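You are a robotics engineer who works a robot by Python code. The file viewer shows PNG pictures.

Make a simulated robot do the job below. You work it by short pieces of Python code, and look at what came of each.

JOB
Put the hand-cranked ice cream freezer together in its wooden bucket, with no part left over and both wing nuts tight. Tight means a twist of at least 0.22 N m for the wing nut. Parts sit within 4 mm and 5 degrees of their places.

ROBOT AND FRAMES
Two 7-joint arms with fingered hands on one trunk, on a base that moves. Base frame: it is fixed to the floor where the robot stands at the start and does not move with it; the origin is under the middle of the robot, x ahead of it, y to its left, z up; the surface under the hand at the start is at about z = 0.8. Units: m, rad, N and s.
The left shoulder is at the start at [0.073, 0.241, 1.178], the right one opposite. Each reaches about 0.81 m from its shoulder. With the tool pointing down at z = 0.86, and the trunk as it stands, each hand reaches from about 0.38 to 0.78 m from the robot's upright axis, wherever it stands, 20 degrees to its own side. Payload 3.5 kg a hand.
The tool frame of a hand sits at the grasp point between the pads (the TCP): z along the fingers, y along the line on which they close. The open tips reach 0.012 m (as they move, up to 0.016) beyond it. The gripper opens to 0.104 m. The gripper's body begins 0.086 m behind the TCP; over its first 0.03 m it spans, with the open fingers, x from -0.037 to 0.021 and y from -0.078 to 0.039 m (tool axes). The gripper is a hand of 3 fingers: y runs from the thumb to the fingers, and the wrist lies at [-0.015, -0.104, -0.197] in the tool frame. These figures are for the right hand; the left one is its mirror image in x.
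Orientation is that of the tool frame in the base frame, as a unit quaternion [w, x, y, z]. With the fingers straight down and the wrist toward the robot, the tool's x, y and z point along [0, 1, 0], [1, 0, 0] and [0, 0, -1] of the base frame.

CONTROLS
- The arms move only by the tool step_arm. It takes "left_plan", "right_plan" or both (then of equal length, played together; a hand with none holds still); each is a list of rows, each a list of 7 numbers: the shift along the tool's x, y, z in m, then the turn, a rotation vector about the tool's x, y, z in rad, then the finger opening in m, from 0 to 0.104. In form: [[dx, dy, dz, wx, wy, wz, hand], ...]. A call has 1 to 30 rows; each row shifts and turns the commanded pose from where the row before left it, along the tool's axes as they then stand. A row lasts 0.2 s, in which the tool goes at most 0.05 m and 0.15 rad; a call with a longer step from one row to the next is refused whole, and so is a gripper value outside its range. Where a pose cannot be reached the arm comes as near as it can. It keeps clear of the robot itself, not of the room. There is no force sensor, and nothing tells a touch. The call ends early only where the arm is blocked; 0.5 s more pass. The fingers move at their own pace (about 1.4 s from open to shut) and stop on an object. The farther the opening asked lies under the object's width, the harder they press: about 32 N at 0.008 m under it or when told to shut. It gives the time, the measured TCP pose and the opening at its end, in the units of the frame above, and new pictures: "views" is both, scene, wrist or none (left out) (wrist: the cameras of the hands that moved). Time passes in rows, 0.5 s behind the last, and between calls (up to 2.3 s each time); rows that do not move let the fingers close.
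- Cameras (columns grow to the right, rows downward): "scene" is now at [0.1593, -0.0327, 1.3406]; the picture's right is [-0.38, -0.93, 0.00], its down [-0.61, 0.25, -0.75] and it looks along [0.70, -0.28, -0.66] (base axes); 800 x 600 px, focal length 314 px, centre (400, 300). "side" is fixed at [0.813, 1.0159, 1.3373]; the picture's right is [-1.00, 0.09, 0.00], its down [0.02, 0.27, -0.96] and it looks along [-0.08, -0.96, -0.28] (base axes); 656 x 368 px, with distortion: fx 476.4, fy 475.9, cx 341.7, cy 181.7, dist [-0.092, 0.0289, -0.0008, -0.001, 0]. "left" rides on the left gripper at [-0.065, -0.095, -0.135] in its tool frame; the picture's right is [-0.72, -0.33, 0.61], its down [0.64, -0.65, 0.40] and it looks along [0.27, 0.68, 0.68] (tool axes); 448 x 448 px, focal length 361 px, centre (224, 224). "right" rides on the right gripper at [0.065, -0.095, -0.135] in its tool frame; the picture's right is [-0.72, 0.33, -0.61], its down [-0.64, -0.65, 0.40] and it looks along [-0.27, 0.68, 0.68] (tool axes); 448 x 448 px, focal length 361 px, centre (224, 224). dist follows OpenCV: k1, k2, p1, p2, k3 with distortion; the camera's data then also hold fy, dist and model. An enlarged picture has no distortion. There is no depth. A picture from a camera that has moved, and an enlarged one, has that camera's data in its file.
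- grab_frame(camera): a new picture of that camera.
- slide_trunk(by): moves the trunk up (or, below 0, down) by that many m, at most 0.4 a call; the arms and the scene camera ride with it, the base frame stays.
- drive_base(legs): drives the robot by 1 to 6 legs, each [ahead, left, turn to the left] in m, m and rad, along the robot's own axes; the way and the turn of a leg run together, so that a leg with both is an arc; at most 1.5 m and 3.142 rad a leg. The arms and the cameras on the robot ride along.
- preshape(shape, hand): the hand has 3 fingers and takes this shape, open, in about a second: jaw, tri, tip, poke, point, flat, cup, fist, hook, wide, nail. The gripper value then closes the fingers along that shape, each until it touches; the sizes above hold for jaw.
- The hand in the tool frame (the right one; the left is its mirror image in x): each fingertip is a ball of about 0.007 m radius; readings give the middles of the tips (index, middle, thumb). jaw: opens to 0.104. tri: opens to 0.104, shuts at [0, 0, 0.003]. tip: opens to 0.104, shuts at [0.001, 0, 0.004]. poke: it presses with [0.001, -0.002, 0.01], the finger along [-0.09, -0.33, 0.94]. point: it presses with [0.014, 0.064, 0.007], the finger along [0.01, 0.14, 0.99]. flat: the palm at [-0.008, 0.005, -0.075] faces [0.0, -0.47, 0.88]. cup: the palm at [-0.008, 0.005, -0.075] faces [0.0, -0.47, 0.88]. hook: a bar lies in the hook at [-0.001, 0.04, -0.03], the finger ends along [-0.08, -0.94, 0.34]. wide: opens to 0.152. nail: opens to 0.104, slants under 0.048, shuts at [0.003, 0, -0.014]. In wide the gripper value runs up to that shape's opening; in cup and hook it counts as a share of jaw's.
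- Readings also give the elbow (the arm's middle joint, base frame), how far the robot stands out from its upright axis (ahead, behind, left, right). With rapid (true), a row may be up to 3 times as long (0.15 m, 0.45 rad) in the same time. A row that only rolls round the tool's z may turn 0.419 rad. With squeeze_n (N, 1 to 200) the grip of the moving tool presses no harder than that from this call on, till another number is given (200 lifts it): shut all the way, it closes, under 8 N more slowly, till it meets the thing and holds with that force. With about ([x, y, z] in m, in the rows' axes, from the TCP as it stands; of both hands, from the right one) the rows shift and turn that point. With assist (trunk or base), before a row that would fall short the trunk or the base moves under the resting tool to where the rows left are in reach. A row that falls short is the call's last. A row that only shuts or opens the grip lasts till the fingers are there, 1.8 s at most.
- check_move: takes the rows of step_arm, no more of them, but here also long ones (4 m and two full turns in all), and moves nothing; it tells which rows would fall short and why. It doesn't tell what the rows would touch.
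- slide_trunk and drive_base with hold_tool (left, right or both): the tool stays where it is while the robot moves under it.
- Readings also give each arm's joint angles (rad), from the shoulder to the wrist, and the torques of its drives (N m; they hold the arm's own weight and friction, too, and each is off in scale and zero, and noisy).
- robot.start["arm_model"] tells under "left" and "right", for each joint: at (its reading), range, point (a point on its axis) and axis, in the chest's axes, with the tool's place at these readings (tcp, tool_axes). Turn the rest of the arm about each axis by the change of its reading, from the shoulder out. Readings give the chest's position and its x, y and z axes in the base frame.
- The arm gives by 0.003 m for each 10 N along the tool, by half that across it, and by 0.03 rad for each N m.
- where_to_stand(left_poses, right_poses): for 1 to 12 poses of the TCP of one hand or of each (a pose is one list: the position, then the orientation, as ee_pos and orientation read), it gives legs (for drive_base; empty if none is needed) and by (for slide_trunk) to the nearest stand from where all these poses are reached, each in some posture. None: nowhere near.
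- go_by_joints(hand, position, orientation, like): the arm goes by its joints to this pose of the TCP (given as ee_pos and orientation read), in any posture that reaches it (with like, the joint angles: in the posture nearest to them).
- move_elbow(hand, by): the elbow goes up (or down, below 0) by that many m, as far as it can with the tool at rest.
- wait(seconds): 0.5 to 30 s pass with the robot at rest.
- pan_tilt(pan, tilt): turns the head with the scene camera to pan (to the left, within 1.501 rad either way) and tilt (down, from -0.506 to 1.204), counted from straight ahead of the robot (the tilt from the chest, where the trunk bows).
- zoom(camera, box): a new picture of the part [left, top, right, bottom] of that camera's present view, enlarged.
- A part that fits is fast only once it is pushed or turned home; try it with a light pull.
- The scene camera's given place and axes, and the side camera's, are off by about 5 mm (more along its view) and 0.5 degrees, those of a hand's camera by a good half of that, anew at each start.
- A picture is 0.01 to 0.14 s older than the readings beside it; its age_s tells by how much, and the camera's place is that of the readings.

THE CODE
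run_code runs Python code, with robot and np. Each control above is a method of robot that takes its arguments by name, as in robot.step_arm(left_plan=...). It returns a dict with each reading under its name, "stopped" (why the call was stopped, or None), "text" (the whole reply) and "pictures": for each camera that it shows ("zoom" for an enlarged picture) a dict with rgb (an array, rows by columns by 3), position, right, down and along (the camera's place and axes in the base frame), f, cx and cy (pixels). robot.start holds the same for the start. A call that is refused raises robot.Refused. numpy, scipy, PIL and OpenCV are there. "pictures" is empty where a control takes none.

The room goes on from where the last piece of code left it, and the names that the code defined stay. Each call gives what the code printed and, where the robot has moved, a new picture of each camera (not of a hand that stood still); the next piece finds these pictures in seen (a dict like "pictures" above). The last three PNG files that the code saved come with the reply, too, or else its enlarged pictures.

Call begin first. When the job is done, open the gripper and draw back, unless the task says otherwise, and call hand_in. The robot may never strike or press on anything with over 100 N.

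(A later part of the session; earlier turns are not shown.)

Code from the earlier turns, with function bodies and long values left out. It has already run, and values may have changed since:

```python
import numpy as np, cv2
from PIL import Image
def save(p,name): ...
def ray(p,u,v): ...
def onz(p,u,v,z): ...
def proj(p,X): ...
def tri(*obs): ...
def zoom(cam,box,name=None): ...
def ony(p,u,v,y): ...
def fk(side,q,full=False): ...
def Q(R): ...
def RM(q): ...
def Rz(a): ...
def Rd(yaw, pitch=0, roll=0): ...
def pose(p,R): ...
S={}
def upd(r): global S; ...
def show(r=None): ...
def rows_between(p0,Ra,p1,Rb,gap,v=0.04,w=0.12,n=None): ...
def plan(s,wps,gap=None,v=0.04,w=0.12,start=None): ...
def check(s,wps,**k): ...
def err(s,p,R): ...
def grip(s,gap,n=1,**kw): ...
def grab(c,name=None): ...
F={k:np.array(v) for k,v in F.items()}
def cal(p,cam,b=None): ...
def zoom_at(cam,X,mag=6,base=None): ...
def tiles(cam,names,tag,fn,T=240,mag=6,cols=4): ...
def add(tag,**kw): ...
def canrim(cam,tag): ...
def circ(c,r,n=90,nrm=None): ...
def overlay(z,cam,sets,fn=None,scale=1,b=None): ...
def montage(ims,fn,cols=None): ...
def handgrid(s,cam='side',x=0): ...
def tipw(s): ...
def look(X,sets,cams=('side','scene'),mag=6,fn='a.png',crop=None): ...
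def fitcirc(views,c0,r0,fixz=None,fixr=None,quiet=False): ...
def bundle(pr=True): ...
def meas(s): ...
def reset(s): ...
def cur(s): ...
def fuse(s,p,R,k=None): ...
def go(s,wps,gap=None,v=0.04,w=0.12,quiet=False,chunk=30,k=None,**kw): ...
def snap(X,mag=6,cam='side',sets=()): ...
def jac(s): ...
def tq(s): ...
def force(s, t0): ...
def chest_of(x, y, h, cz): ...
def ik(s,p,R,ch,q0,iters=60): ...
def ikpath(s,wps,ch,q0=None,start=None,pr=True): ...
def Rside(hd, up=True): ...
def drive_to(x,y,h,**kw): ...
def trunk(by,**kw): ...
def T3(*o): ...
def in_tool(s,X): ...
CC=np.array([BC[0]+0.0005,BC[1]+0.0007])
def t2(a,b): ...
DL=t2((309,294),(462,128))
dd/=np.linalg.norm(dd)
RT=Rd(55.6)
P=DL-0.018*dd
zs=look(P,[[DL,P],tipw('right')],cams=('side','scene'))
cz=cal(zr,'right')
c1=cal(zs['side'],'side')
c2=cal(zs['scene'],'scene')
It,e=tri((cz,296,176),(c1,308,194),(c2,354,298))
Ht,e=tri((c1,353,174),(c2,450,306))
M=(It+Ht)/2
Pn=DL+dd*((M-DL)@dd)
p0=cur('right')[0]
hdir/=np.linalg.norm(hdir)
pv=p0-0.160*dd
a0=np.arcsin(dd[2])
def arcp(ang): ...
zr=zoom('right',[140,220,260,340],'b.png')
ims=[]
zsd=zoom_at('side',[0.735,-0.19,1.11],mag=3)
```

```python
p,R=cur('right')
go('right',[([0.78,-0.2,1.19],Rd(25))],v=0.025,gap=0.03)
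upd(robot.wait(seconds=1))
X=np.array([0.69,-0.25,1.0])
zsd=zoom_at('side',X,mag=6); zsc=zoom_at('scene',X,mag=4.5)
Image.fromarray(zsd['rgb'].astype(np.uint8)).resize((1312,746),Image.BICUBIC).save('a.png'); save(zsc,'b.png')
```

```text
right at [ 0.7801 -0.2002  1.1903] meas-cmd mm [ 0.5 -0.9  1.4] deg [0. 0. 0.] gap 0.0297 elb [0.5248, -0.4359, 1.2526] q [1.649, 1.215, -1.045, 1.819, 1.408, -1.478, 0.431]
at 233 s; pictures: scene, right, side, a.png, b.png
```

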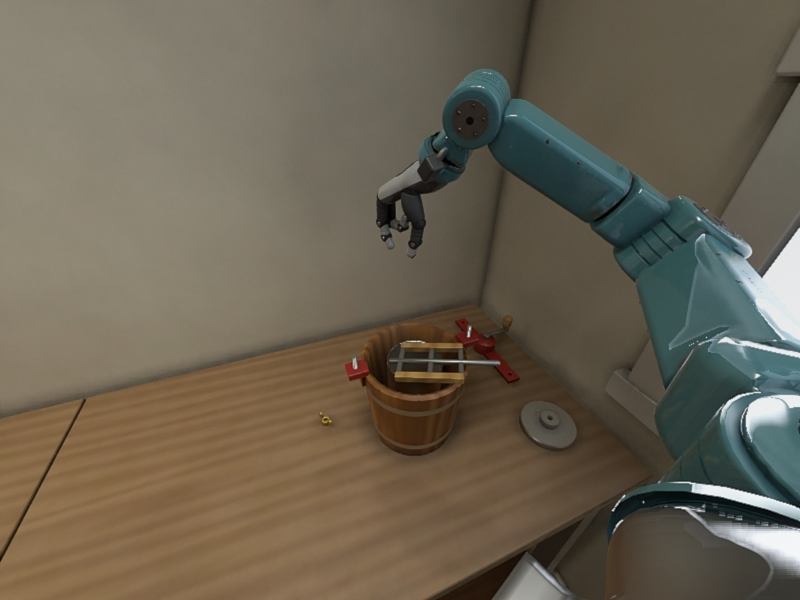

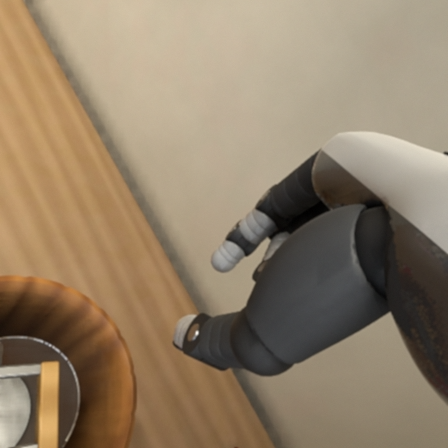

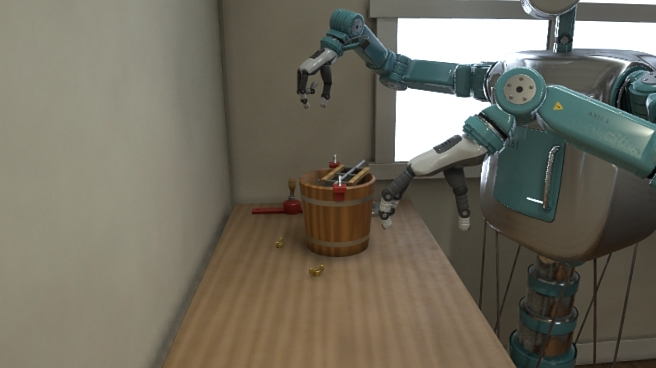

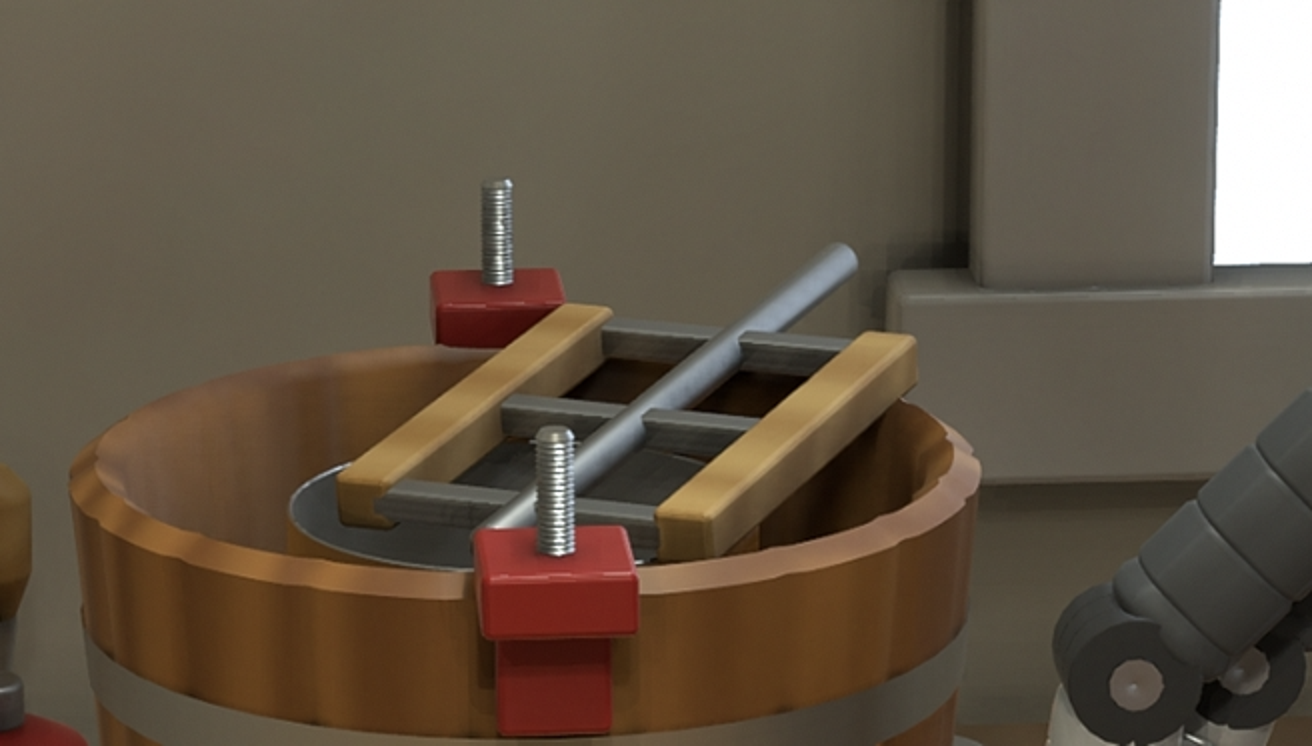

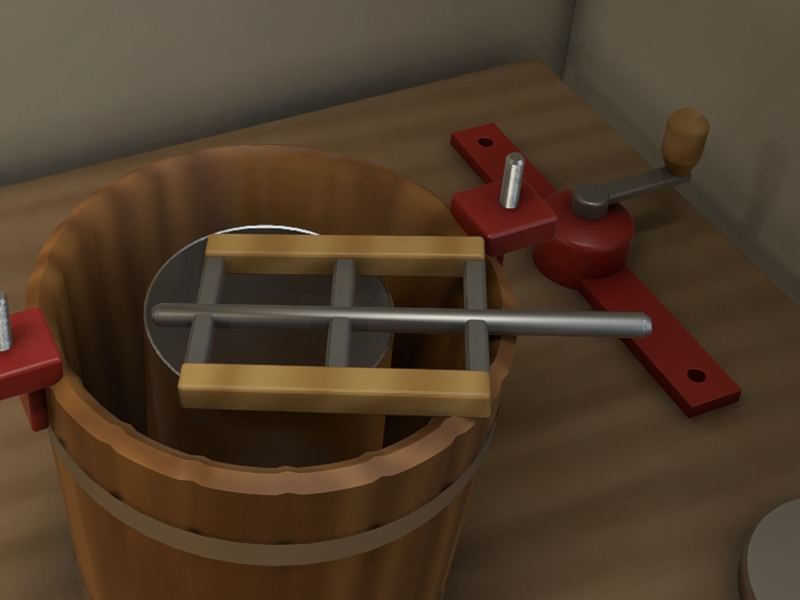

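```python
c1=cal(zsd,'side'); c2=cal(zsc,'scene')
DL=t2((845,255),(652,324))
f0=t2((337,477),(207,235)); f1=t2((564,305),(485,237)); n0=t2((711,520),(178,391)); n1=t2((917,337),(491,395))
sb=t2((497,183),(516,159))
dd=((f1-f0)+(n1-n0)); dd/=np.linalg.norm(dd); cy=((f0-n0)+(f1-n1)); cy-=dd*(cy@dd); print('width',np.linalg.norm(cy)/2); cy/=np.linalg.norm(cy); up=np.cross(dd,cy); up*=np.sign(up[2])
Cc=(f0+f1+n0+n1)/4-0.006*up; print('centre',Cc,'dd',dd,'cy',cy,'up',up, 'tip check',Cc+0.1225*dd)
for s_ in (0,0.01,0.02,0.03):
    for sg in (1,-1):
        X=Cc+s_*dd+sg*0.06*cy; print(s_,sg,X,'r',np.linalg.norm(X[:2]-CC).round(4))
fitcirc([(zsc,'scene',[(144,315),(265,226),(165,360),(395,320)]),(zsd,'side',[(144.5,255)])],[CC[0],CC[1],0.98],0.0525,fixr=0.0525,fixz=0.9805)
fitcirc([(zsc,'scene',[(260,467),(128,422),(52,300),(400,438)]),(zsd,'side',[(48,233),(476,222),(230,286),(100,269)])],[CC[0],CC[1],0.993],0.091)
```

```text
[ 0.6351 -0.3321  1.006 ] [0.0001, 0.0001]
[ 0.7663 -0.1972  0.9912] [0.0003, 0.0003]
[ 0.7071 -0.301   1.003 ] [0.0002, 0.0002]
[ 0.6875 -0.1518  0.9919] [0.0004, 0.0004]
[ 0.6286 -0.2542  1.0052] [0.0002, 0.0002]
[ 0.7214 -0.3222  1.0284] [0.0003, 0.0003]
width 0.09115916067805051
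centre [ 0.697  -0.2265  0.9918] dd [-0.494  -0.8631  0.105 ] cy [ 0.8668 -0.4983 -0.0171] up [0.0671 0.0826 0.9943] tip check [ 0.6364 -0.3323  1.0047]
0 1 [ 0.749  -0.2564  0.9908] r 0.0552
0 -1 [ 0.6449 -0.1966  0.9929] r 0.0799
0.01 1 [ 0.744  -0.2651  0.9919] r 0.0612
0.01 -1 [ 0.64   -0.2053  0.9939] r 0.0842
0.02 1 [ 0.7391 -0.2737  0.9929] r 0.0682
0.02 -1 [ 0.6351 -0.2139  0.995 ] r 0.0894
0.03 1 [ 0.7341 -0.2823  0.994 ] r 0.0758
0.03 -1 [ 0.6301 -0.2225  0.996 ] r 0.0953
circle [ 0.7242 -0.208   0.9805  0.0525] rms px 0.78
circle [ 0.7248 -0.211   0.9931  0.0947] rms px 3.3
at 233 s; pictures: none, as the robot has not moved
```

```python
go('right',[([0.84,-0.08,1.28],Rd(27,10))],v=0.03)
drive_to(0.2,0.0,-0.1); show()
upd(robot.pan_tilt(pan=-0.3,tilt=0.6))
RG=np.array([np.cross(cy,-up),cy,-up]).T; PG=Cc+0.008*dd+0.0035*up
RI=Rside(-45,up=False)
wps=[([0.70,-0.05,1.14],Rd(-30)),(PG+0.07*up,RG),(PG,RG),(PG+[0,0,0.06],RG),([0.72,-0.15,1.16],RG),([0.72,-0.17,1.15],RI),([CC[0],CC[1],1.1],RI),([CC[0],CC[1],1.03],RI)]
check('left',wps)
ch=(np.array(S['chest position']),np.array(S['chest axes']).T); ikpath('left',wps,ch)
```

```text
right at [ 0.8398 -0.0803  1.2798] meas-cmd mm [-0.8 -1.3 -1. ] deg [-0.   0.1  0.1] gap 0.0297 elb [0.5919, -0.3415, 1.2921] q [1.806, 0.806, -1.051, 1.532, 1.232, -1.48, 0.482]
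drive took 2.1
left [0.7453 0.1628 1.0807] [0.04  0.849 0.526 0.023] gap 0.0939 q [ 1.243  0.958 -0.96   2.005  1.045 -1.283  0.593] elb [0.4912, 0.4478, 1.1801]
right [ 0.7583 -0.3246  1.2781] [0.059 0.682 0.726 0.064] gap 0.0297 q [ 1.803  0.808 -1.049  1.534  1.23  -1.477  0.482] elb [0.4294, -0.4676, 1.2892]
base [0.1998, 0.0011, -0.115] out [0.63, 0.24, 0.549, 0.516] chest [0.2361, 0.0002, 1.2473] [0.9891, -0.1112, -0.0968] t 239.1
every row is in reach
left fingertips at the last pose, as now bent (base frame): [[0.766, -0.169, 1.035], [0.768, -0.169, 1.018], [0.682, -0.25, 1.029]]
left [ 0.7  -0.05  1.14] err 0.0001 0.0001 q [ 1.53  0.29 -1.1   1.77  0.98 -1.64  0.88] elb [0.583 0.266 1.217] min y 0.266
left [ 0.6979 -0.2274  1.0658] err 0.0002 0.0002 q [ 1.47 -0.2  -1.23  1.17  0.81 -1.36  0.91] elb [0.557 0.117 1.199] min y 0.117
left [ 0.6932 -0.2332  0.9962] err 0.0 0.0 q [ 1.35 -0.21 -1.32  1.14  0.72 -1.25  0.95] elb [0.548 0.116 1.163] min y 0.116
left [ 0.6932 -0.2332  1.0562] err 0.0 0.0 q [ 1.46 -0.22 -1.25  1.16  0.79 -1.35  0.93] elb [0.555 0.113 1.194] min y 0.113
left [ 0.72 -0.15  1.16] err 0.0001 0.0001 q [ 1.6  -0.01 -1.08  1.34  0.97 -1.53  0.83] elb [0.579 0.175 1.239] min y 0.136
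left [ 0.72 -0.17  1.15] err 0.0001 0.0001 q [ 0.8  -0.12 -1.14  1.72 -0.82 -1.4   2.65] elb [0.474 0.152 1.027] min y 0.152
left [ 0.7242 -0.2072  1.1   ] err 0.0001 0.0001 q [ 0.78 -0.21 -1.2   1.47 -0.91 -1.32  2.83] elb [0.462 0.128 1.026] min y 0.128
left [ 0.7242 -0.2072  1.03  ] err 0.0001 0.0001 q [ 0.65 -0.22 -1.18  1.29 -1.09 -1.19  3.  ] elb [0.431 0.127 1.005] min y 0.127
at 240 s; pictures: scene, right, left, side
```

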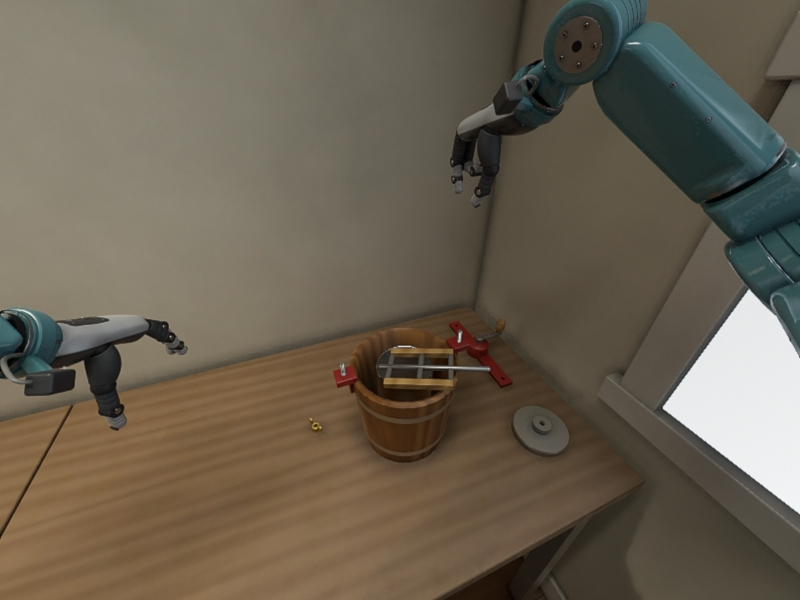

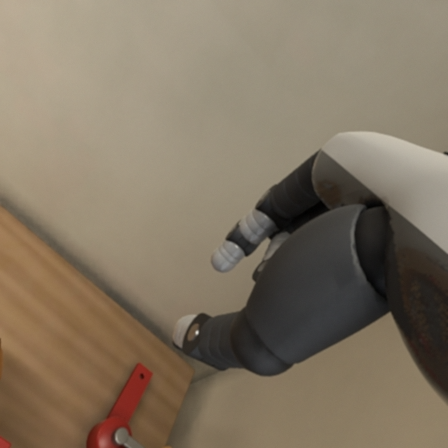

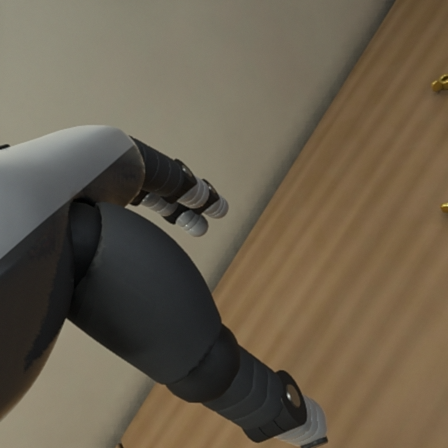

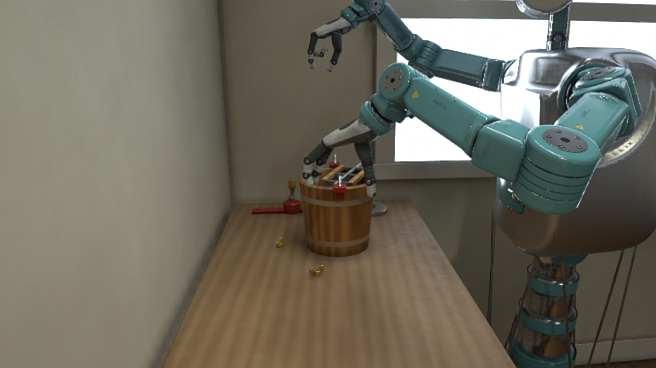

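```python
go('left',[([0.72,0.1,1.14],Rd(-25)),([0.70,-0.05,1.14],Rd(-30)),(PG+0.07*up,RG)],gap=0.104,v=0.03,squeeze_n=20)
go('left',[(PG+0.04*up,RG)],v=0.015)
go('left',[(PG+0.022*up,RG)],v=0.01)
zs=look(Cc+[0,0,0.01],[[f0,f1,n0,n1],tipw('left')],cams=('side','scene'))
overlay(grab('left'),'left',[[f0,f1,n0,n1],tipw('left')],'b.png',scale=2)
```

```text
left at [ 0.6976 -0.2275  1.0646] meas-cmd mm [-0.7 -0.3 -2.4] deg [ 0.2  0.  -0.1] gap 0.0939 elb [0.5631, 0.1242, 1.2321] q [1.62, -0.175, -1.438, 1.164, 1.012, -1.237, 1.007]
left at [ 0.6956 -0.2299  1.0358] meas-cmd mm [-0.9 -0.  -0.3] deg [ 0.2 -0.1 -0.1] gap 0.0939 elb [0.5649, 0.1237, 1.227] q [1.611, -0.176, -1.529, 1.166, 1.021, -1.162, 1.058]
left at [ 0.6948 -0.2318  1.0186] meas-cmd mm [ 0.2 -1.9  2.2] deg [ 0.1  0.1 -0.2] gap 0.0939 elb [0.5603, 0.1198, 1.2208] q [1.58, -0.182, -1.546, 1.155, 0.993, -1.141, 1.066]
at 249 s; pictures: scene, left, side, a.png, b.png
```

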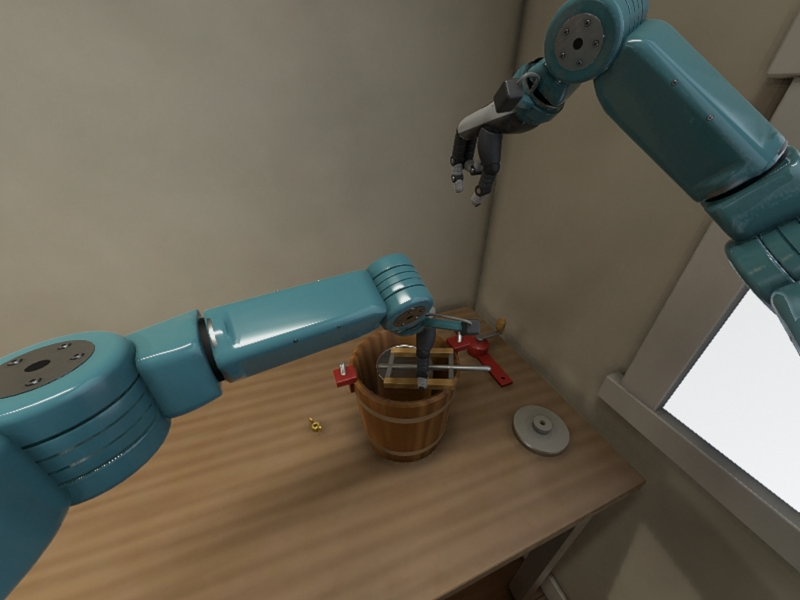

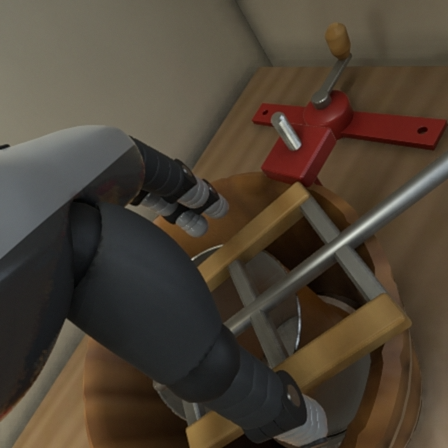

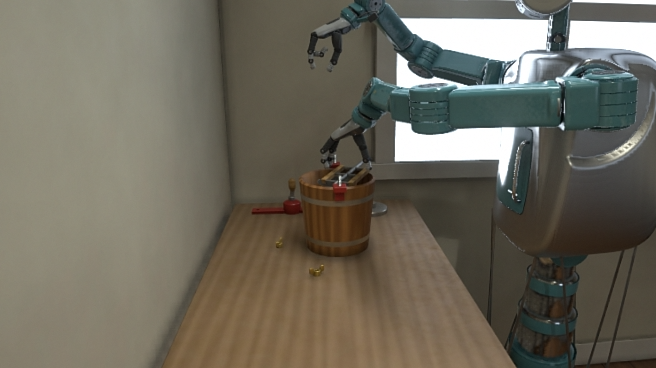

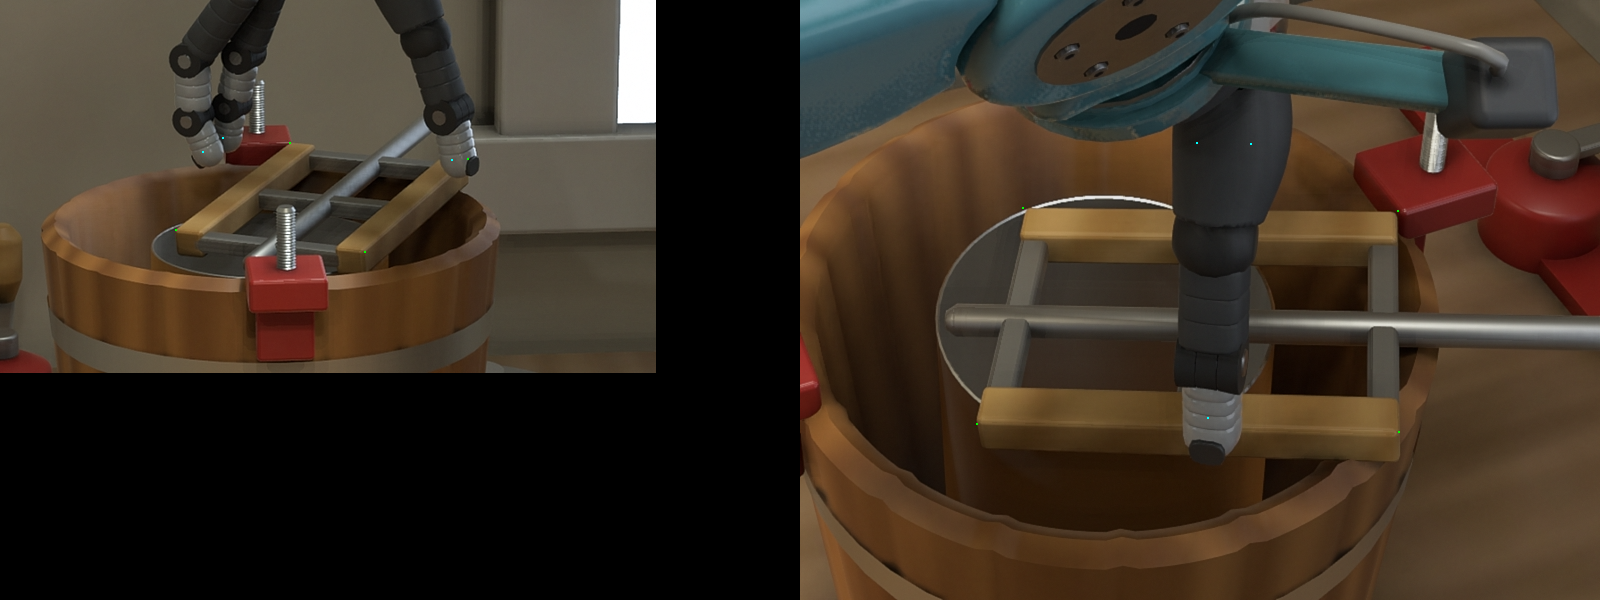

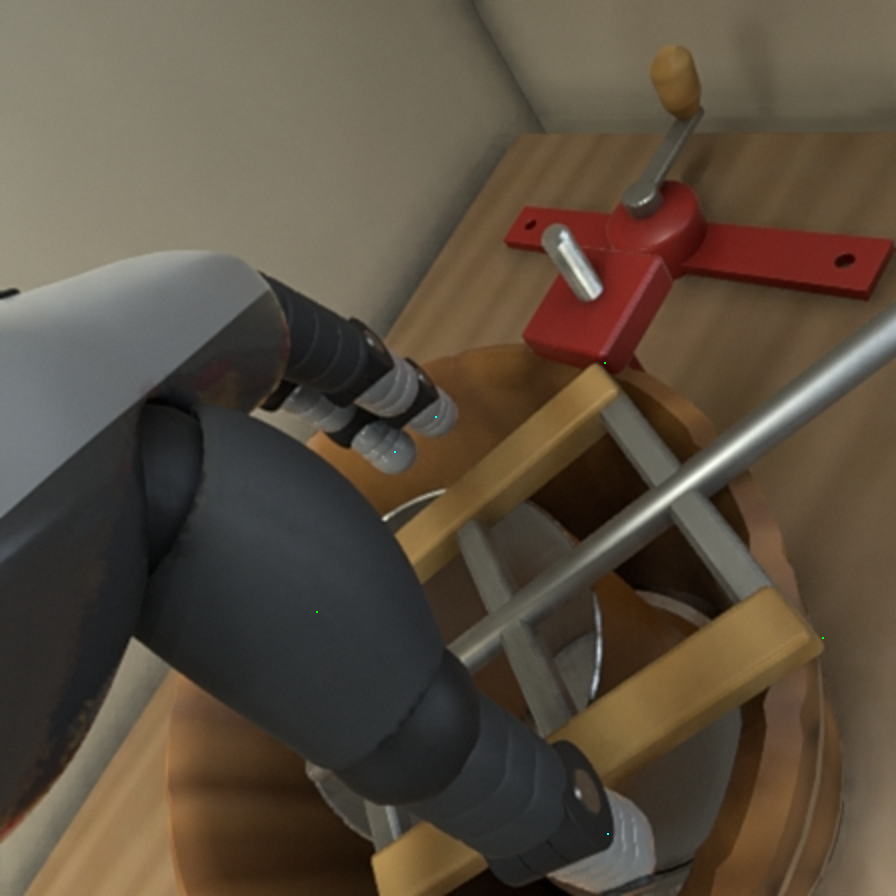

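```python
PG2=PG+np.array([0.002,0,0])
go('left',[(PG2+0.012*up,RG)],v=0.005); t0=tq('left')
for h in (0.006,0.0):
    go('left',[(PG2+h*up,RG)],v=0.003,quiet=True); f=force('left',t0); print(h,S['left_ee_pos'],f)
    if f[2]>3: break
zs=look(Cc,[[f0,f1,n0,n1],tipw('left')],cams=('side','scene'))
overlay(grab('left'),'left',[[f0,f1,n0,n1],tipw('left')],'b.png',scale=2)
```

```text
left at [ 0.6959 -0.2324  1.008 ] meas-cmd mm [-0.5 -1.  -0.3] deg [ 0.4 -0.  -0.1] gap 0.0939 elb [0.562, 0.1237, 1.2111] q [1.559, -0.187, -1.555, 1.14, 0.977, -1.124, 1.065]
0.006 [0.695, -0.2343, 1.0023] [-1.4779  2.0184  1.9461]
0.0 [0.6945, -0.2328, 0.9962] [-0.4539  1.6719  5.4489]
at 255 s; pictures: scene, left, side, a.png, b.png
```

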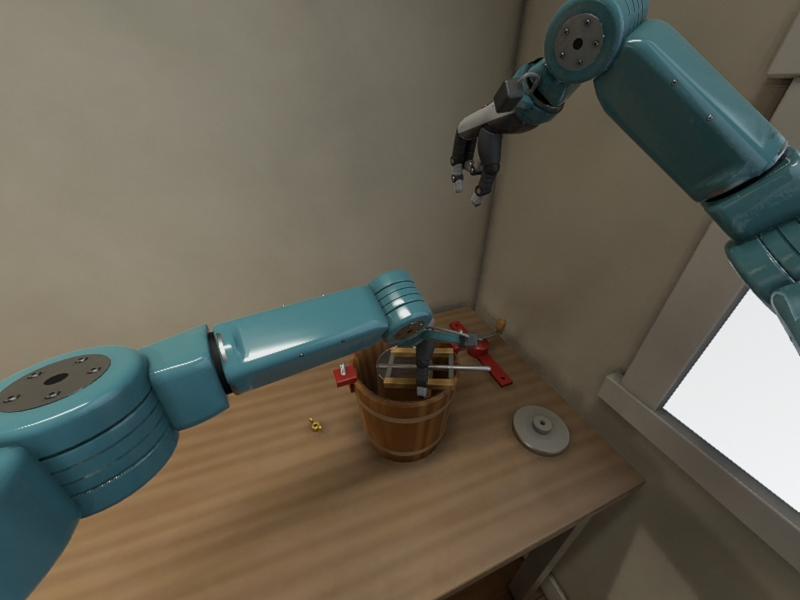

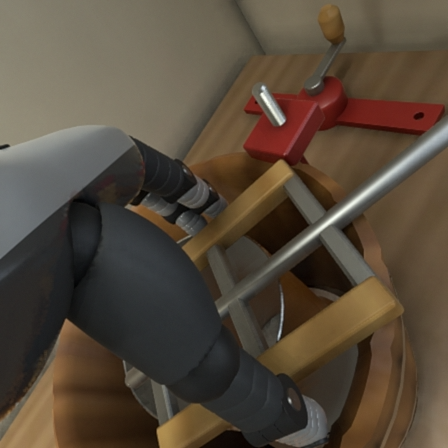

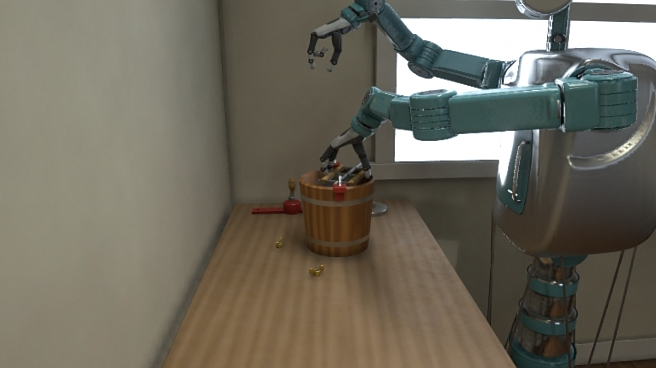

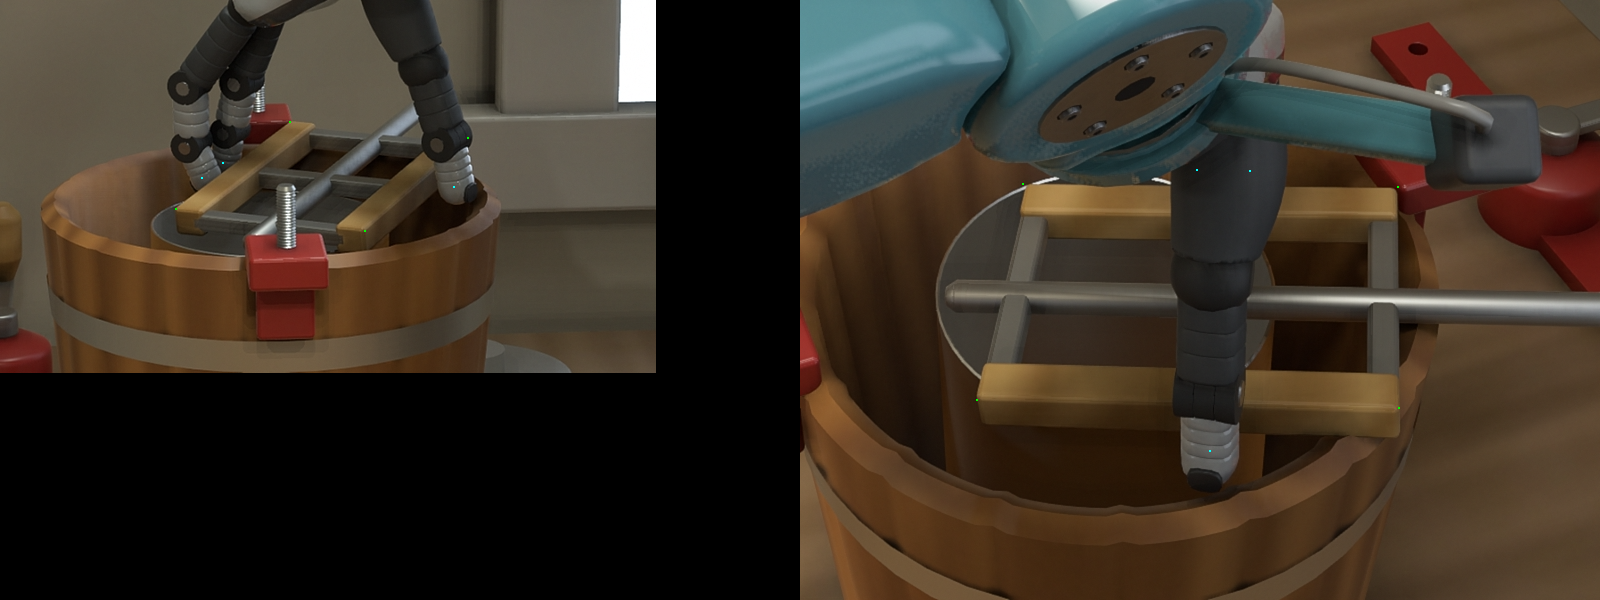

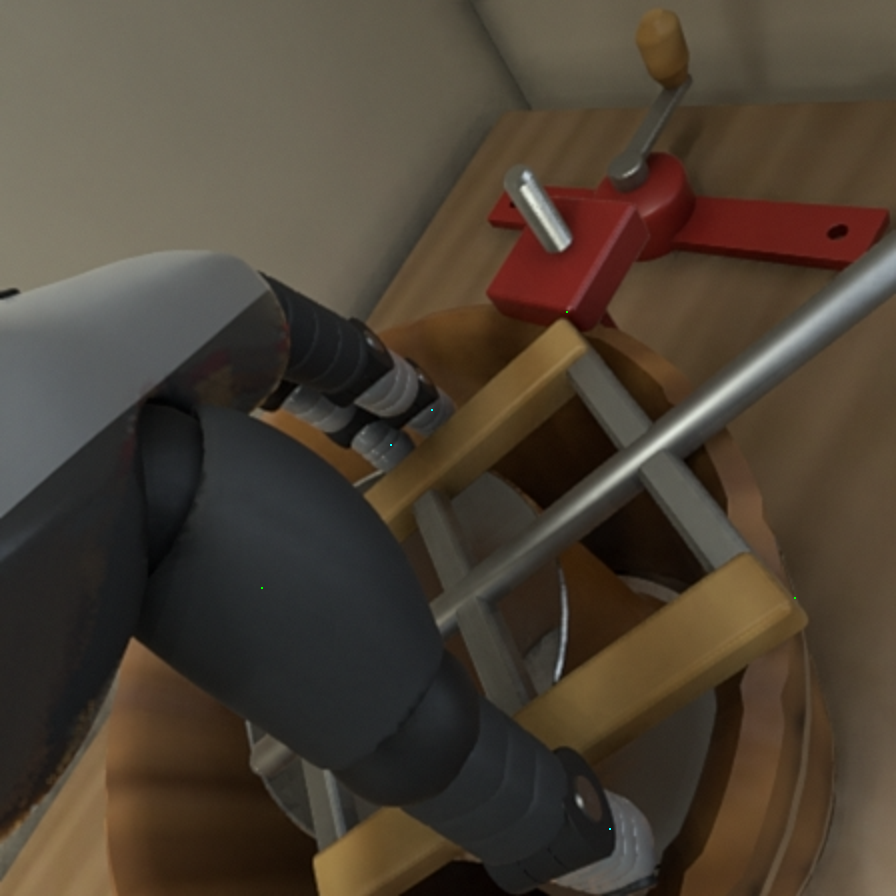

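```python
c1=cal(zs['side'],'side'); c2=cal(zs['scene'],'scene'); zl=grab('left'); c3=cal(zl,'left')
Bd=np.array([dd,cy,up])
Ht,e=tri((c1,456,187),(c2,410,460)); print('thumb',Ht,Bd@(Ht-Cc),e,np.linalg.norm(Ht[:2]-CC))
Mt,e=tri((c1,205,178),(c3,385/2,447/2)); print('middle',Mt,Bd@(Mt-Cc),e,np.linalg.norm(Mt[:2]-CC))
for X in tipw('left'): print('read',Bd@(X-Cc))
print(S['left_fingertips'])
upd(robot.wait(seconds=0.5)); print(force('left',t0))
```

```text
thumb [ 0.6409 -0.2026  0.9957] [ 0.0074 -0.0606  0.0021] [0.0009, 0.0009] 0.08341373293095233
middle [ 0.7519 -0.2518  0.9917] [-0.0054  0.0602  0.0015] [0.0017, 0.0017] 0.052527945034568355
read [0.0131 0.0589 0.0007]
read [-0.0044  0.0608 -0.0004]
read [ 0.0074 -0.0592  0.0024]
[[-0.006, 0.0573, 0.0029], [0.0115, 0.0592, 0.004], [-0.0004, -0.0608, 0.0013]]
[0.3949 1.0259 2.3585]
at 257 s; pictures: scene, left, side
```

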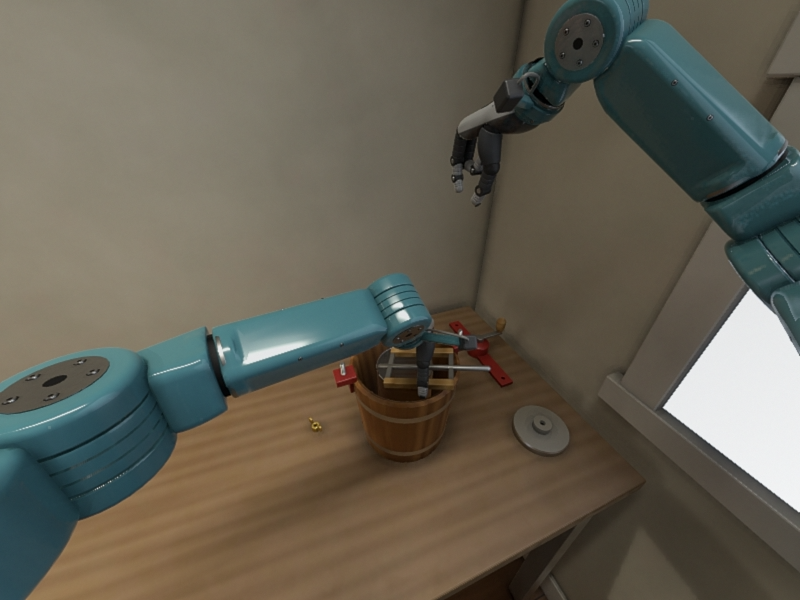

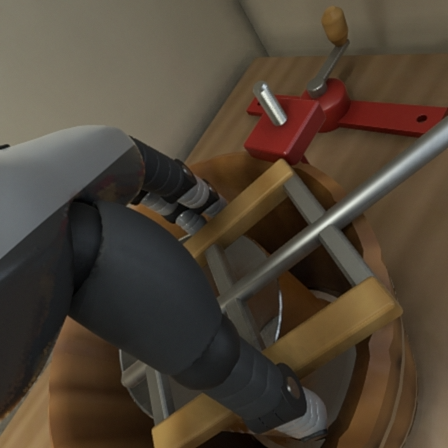

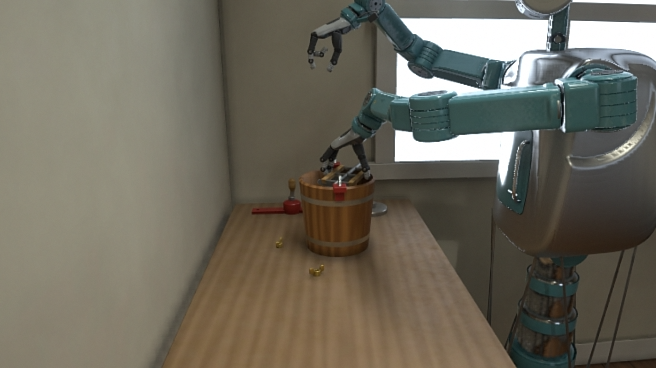

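```python
show(); print([Bd@(X-Cc) for X in tipw('left')])
ims=[]; snap(Cc)
grip('left',0.0,n=3,squeeze_n=20); snap(Cc)
print([Bd@(X-Cc) for X in tipw('left')])
go('left',[(cur('left')[0]+0.015*up,RG)],v=0.004); snap(Cc); print(S['left_fingertips'])
snap(Cc,cam='scene'); montage(ims,'a.png',2)
```

```text
left [ 0.6948 -0.2323  0.9945] [ 0.022  0.863  0.502 -0.051] gap 0.0961 q [ 1.531 -0.185 -1.569  1.141  0.946 -1.103  1.087] elb [0.5591, 0.1192, 1.2017]
right [ 0.7575 -0.3242  1.277 ] [0.059 0.682 0.726 0.064] gap 0.0297 q [ 1.808  0.806 -1.049  1.531  1.232 -1.48   0.48 ] elb [0.427, -0.4655, 1.2917]
base [0.1998, 0.001, -0.115] out [0.63, 0.24, 0.302, 0.516] chest [0.2367, -0.0003, 1.2456] [0.9889, -0.1117, -0.0981] t 257.1
[array([0.0131, 0.0589, 0.0007]), array([-0.0037,  0.0601,  0.0006]), array([ 0.0069, -0.0553,  0.0011])]
left gap 0.0919 tips [[-0.0063, 0.052, 0.0039], [0.01, 0.0548, 0.0034], [-0.0001, -0.0492, 0.0039]] pos [0.6954, -0.2324, 0.9953]
[array([ 0.0134,  0.0536, -0.0003]), array([-0.0029,  0.0564,  0.0002]), array([ 0.0071, -0.0476, -0.0002])]
left at [ 0.6961 -0.2314  1.0111] meas-cmd mm [ 0.2  2.3 -0.1] deg [-0.3  0.   0.2] gap 0.0907 elb [0.5635, 0.1252, 1.214] q [1.557, -0.176, -1.562, 1.152, 0.977, -1.115, 1.08]
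[[-0.005, 0.0513, 0.005], [0.0114, 0.0538, 0.0032], [-0.0018, -0.0498, 0.0038]]
at 262 s; pictures: scene, left, side, a.png
```

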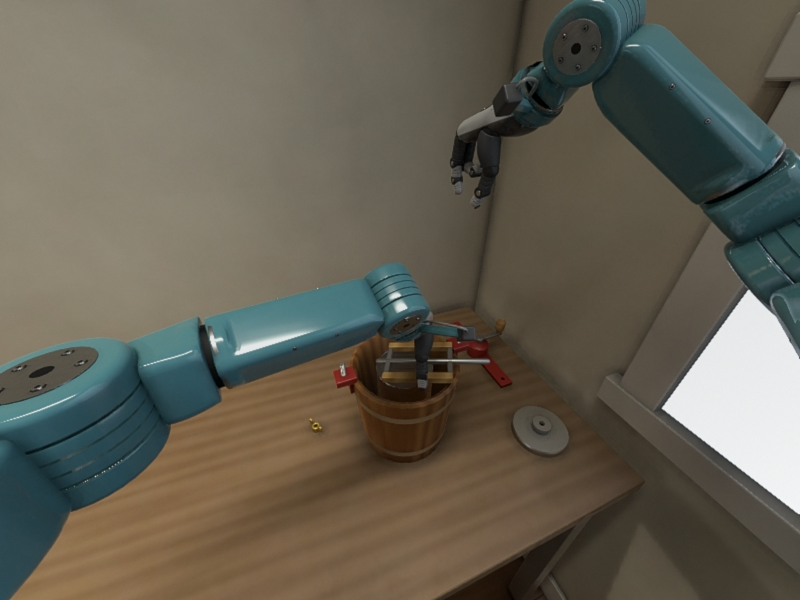

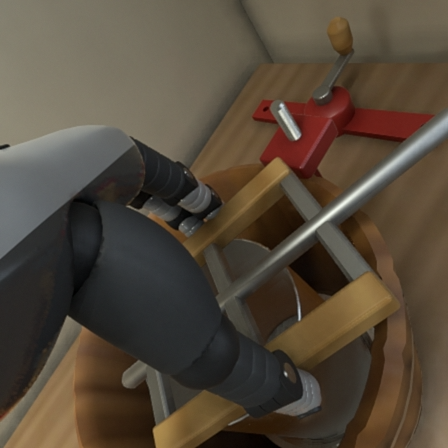

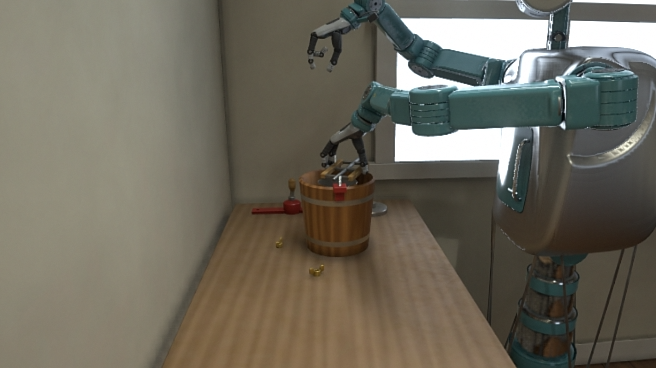

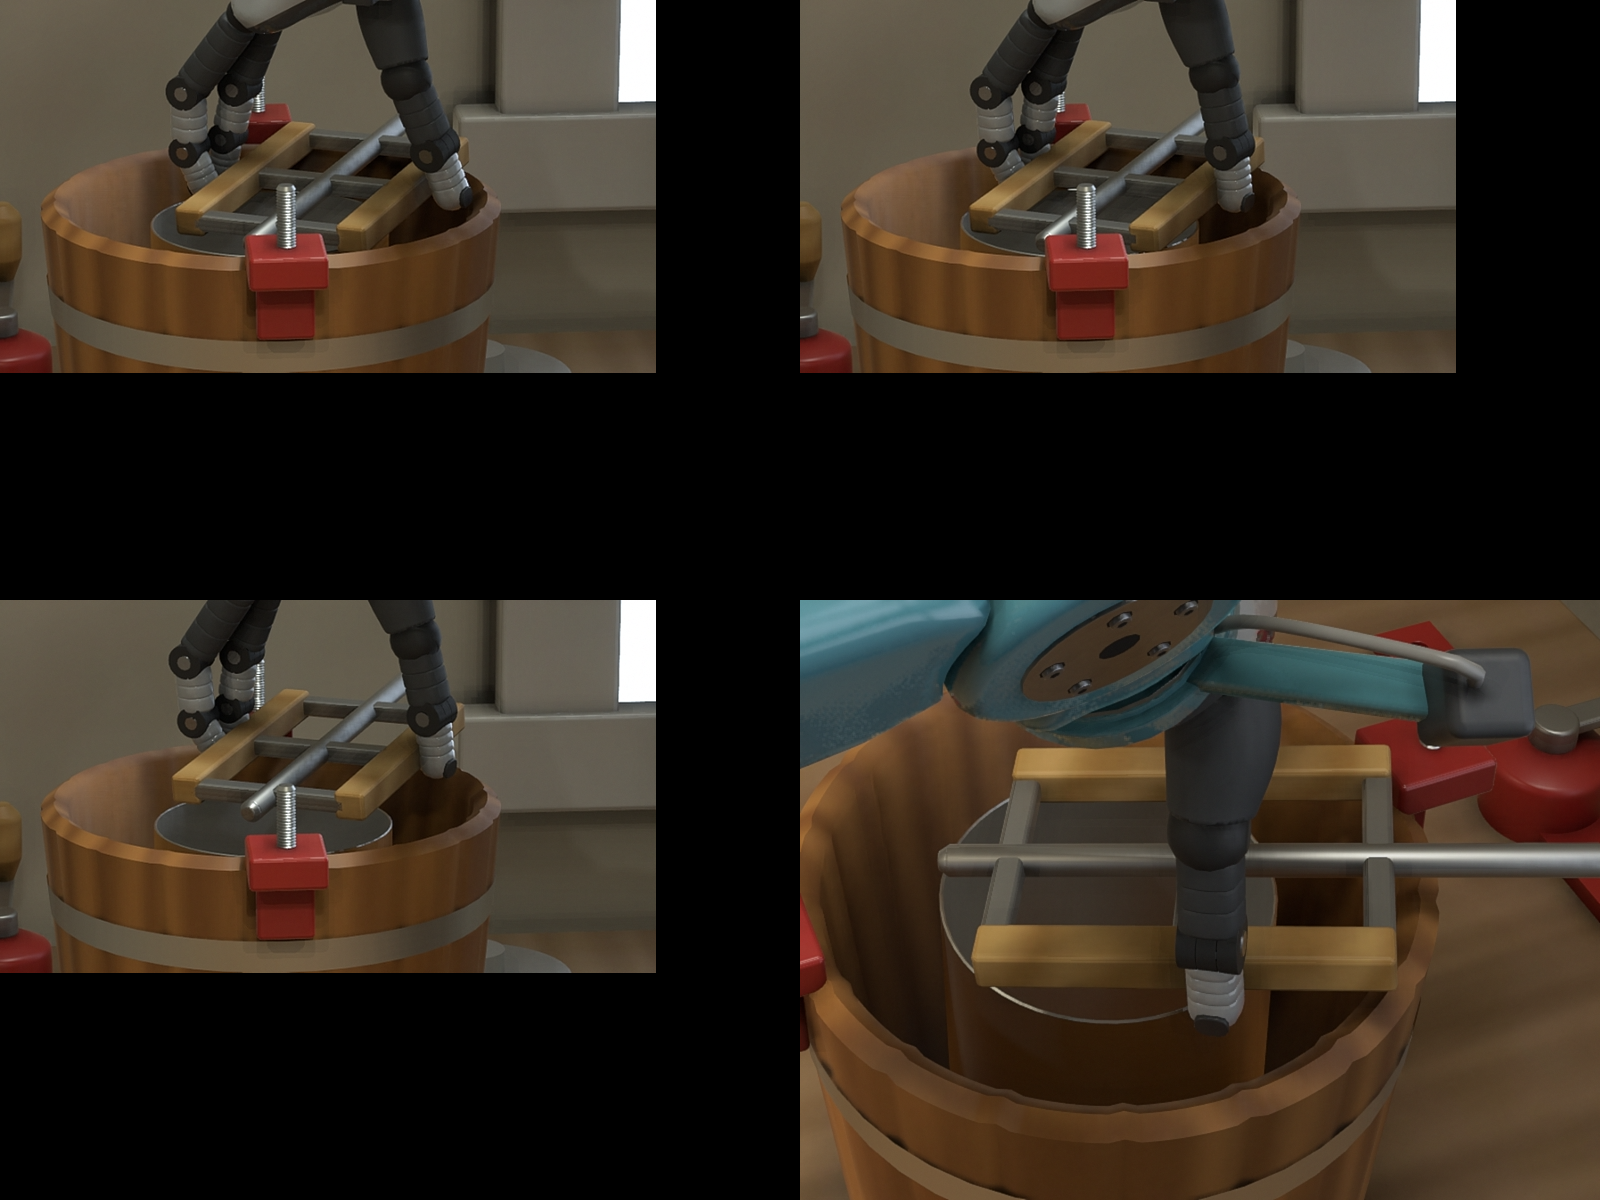

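```python
p=cur('left')[0]
go('left',[([p[0],p[1],1.09],RG),([0.70,0.02,1.09],RG)],v=0.02)
l0=zoom('left',[120,140,400,420],'a.png'); print(S['left_fingertips'])
RI=Rside(-45,up=False)
r=check('left',[([0.72,0.02,1.08],RI),([0.72,0.0,1.14],RI),([CC[0],CC[1],1.14],RI),([CC[0],CC[1],1.03],RI)])
if 'every row' in r['text']:
    go('left',[([0.72,0.02,1.08],RI)],w=0.07)
    l1=zoom('left',[120,140,400,420],'b.png'); print(S['left_fingertips'])
```

```text
left at [0.6994 0.02   1.0892] meas-cmd mm [-2.8 -0.2 -4. ] deg [-0.3  0.1  0.4] gap 0.091 elb [0.5544, 0.3693, 1.2475] q [1.676, 0.663, -1.442, 1.96, 1.182, -1.225, 0.984]
[[-0.0065, 0.0517, 0.0049], [0.011, 0.0524, 0.0051], [-0.0011, -0.0501, 0.0037]]
every row is in reach
left fingertips at the last pose, as now bent (base frame): [[0.764, -0.173, 1.035], [0.765, -0.173, 1.018], [0.692, -0.245, 1.03]]
left at [0.72 0.02 1.08] meas-cmd mm [ 0.  -0.2 -0.2] deg [ 0.1 -0.1 -0. ] gap 0.0911 elb [0.4268, 0.344, 0.9948] q [0.531, 0.499, -1.025, 2.175, -0.784, -1.218, 2.786]
[[-0.0056, 0.0511, 0.0044], [0.0111, 0.0513, 0.005], [0.0004, -0.0514, 0.0037]]
at 272 s; pictures: scene, left, side, a.png, b.png
```

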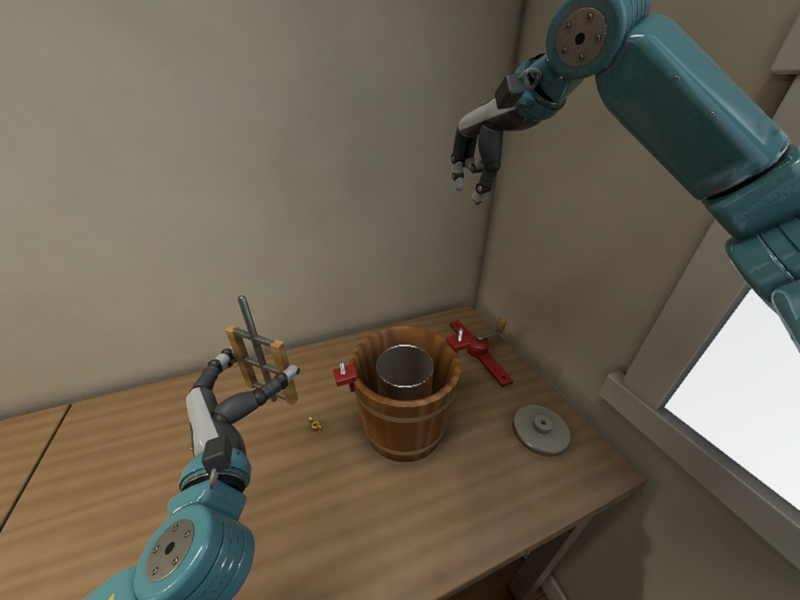

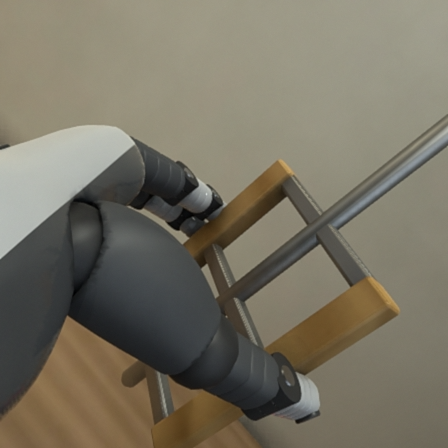

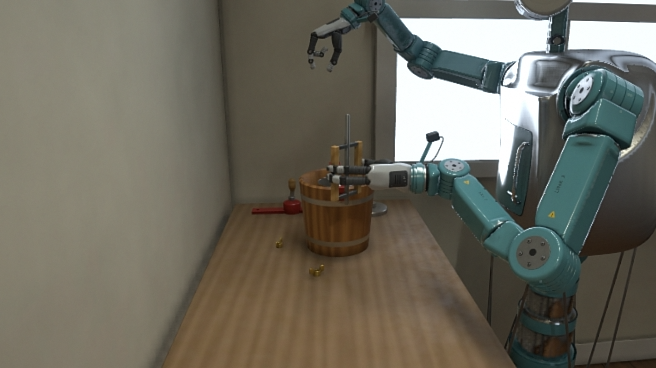

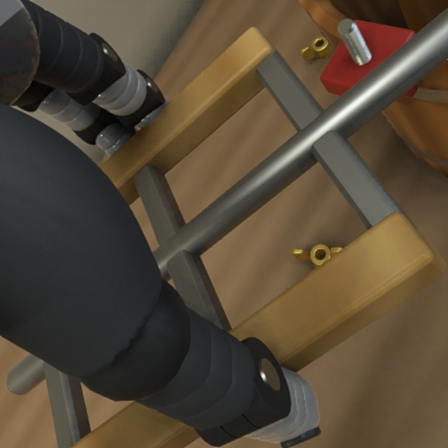

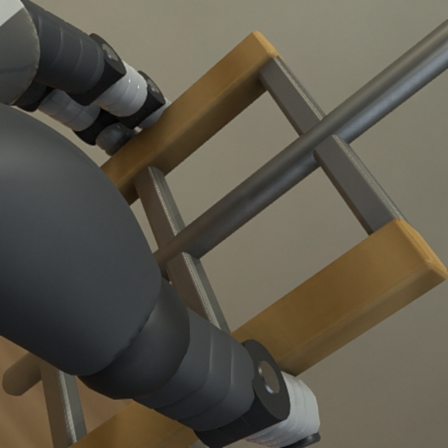

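```python
go('left',[([0.72,0.0,1.145],RI),([CC[0]-0.003,CC[1]+0.003,1.145],RI),([CC[0]-0.003,CC[1]+0.003,1.085],RI)],v=0.02)
p,R=cur('left'); F['T']=p+R@np.array([-0.114,0,0.003]); F['U']=p+R@np.array([0.086,0,0.003])
tiles('scene',['T','U'],'x1','a.png',T=440,mag=6,cols=2); tiles('side',['T','U'],'x2','b.png',T=360,mag=6,cols=2)
```

```text
left at [ 0.7212 -0.204   1.085 ] meas-cmd mm [-0.1  0.9 -0.1] deg [ 0.1 -0.1 -0. ] gap 0.0909 elb [0.5025, 0.1392, 1.0513] q [0.967, -0.14, -1.436, 1.475, -0.717, -1.489, 3.009]
at 276 s; pictures: scene, left, side, a.png, b.png
```

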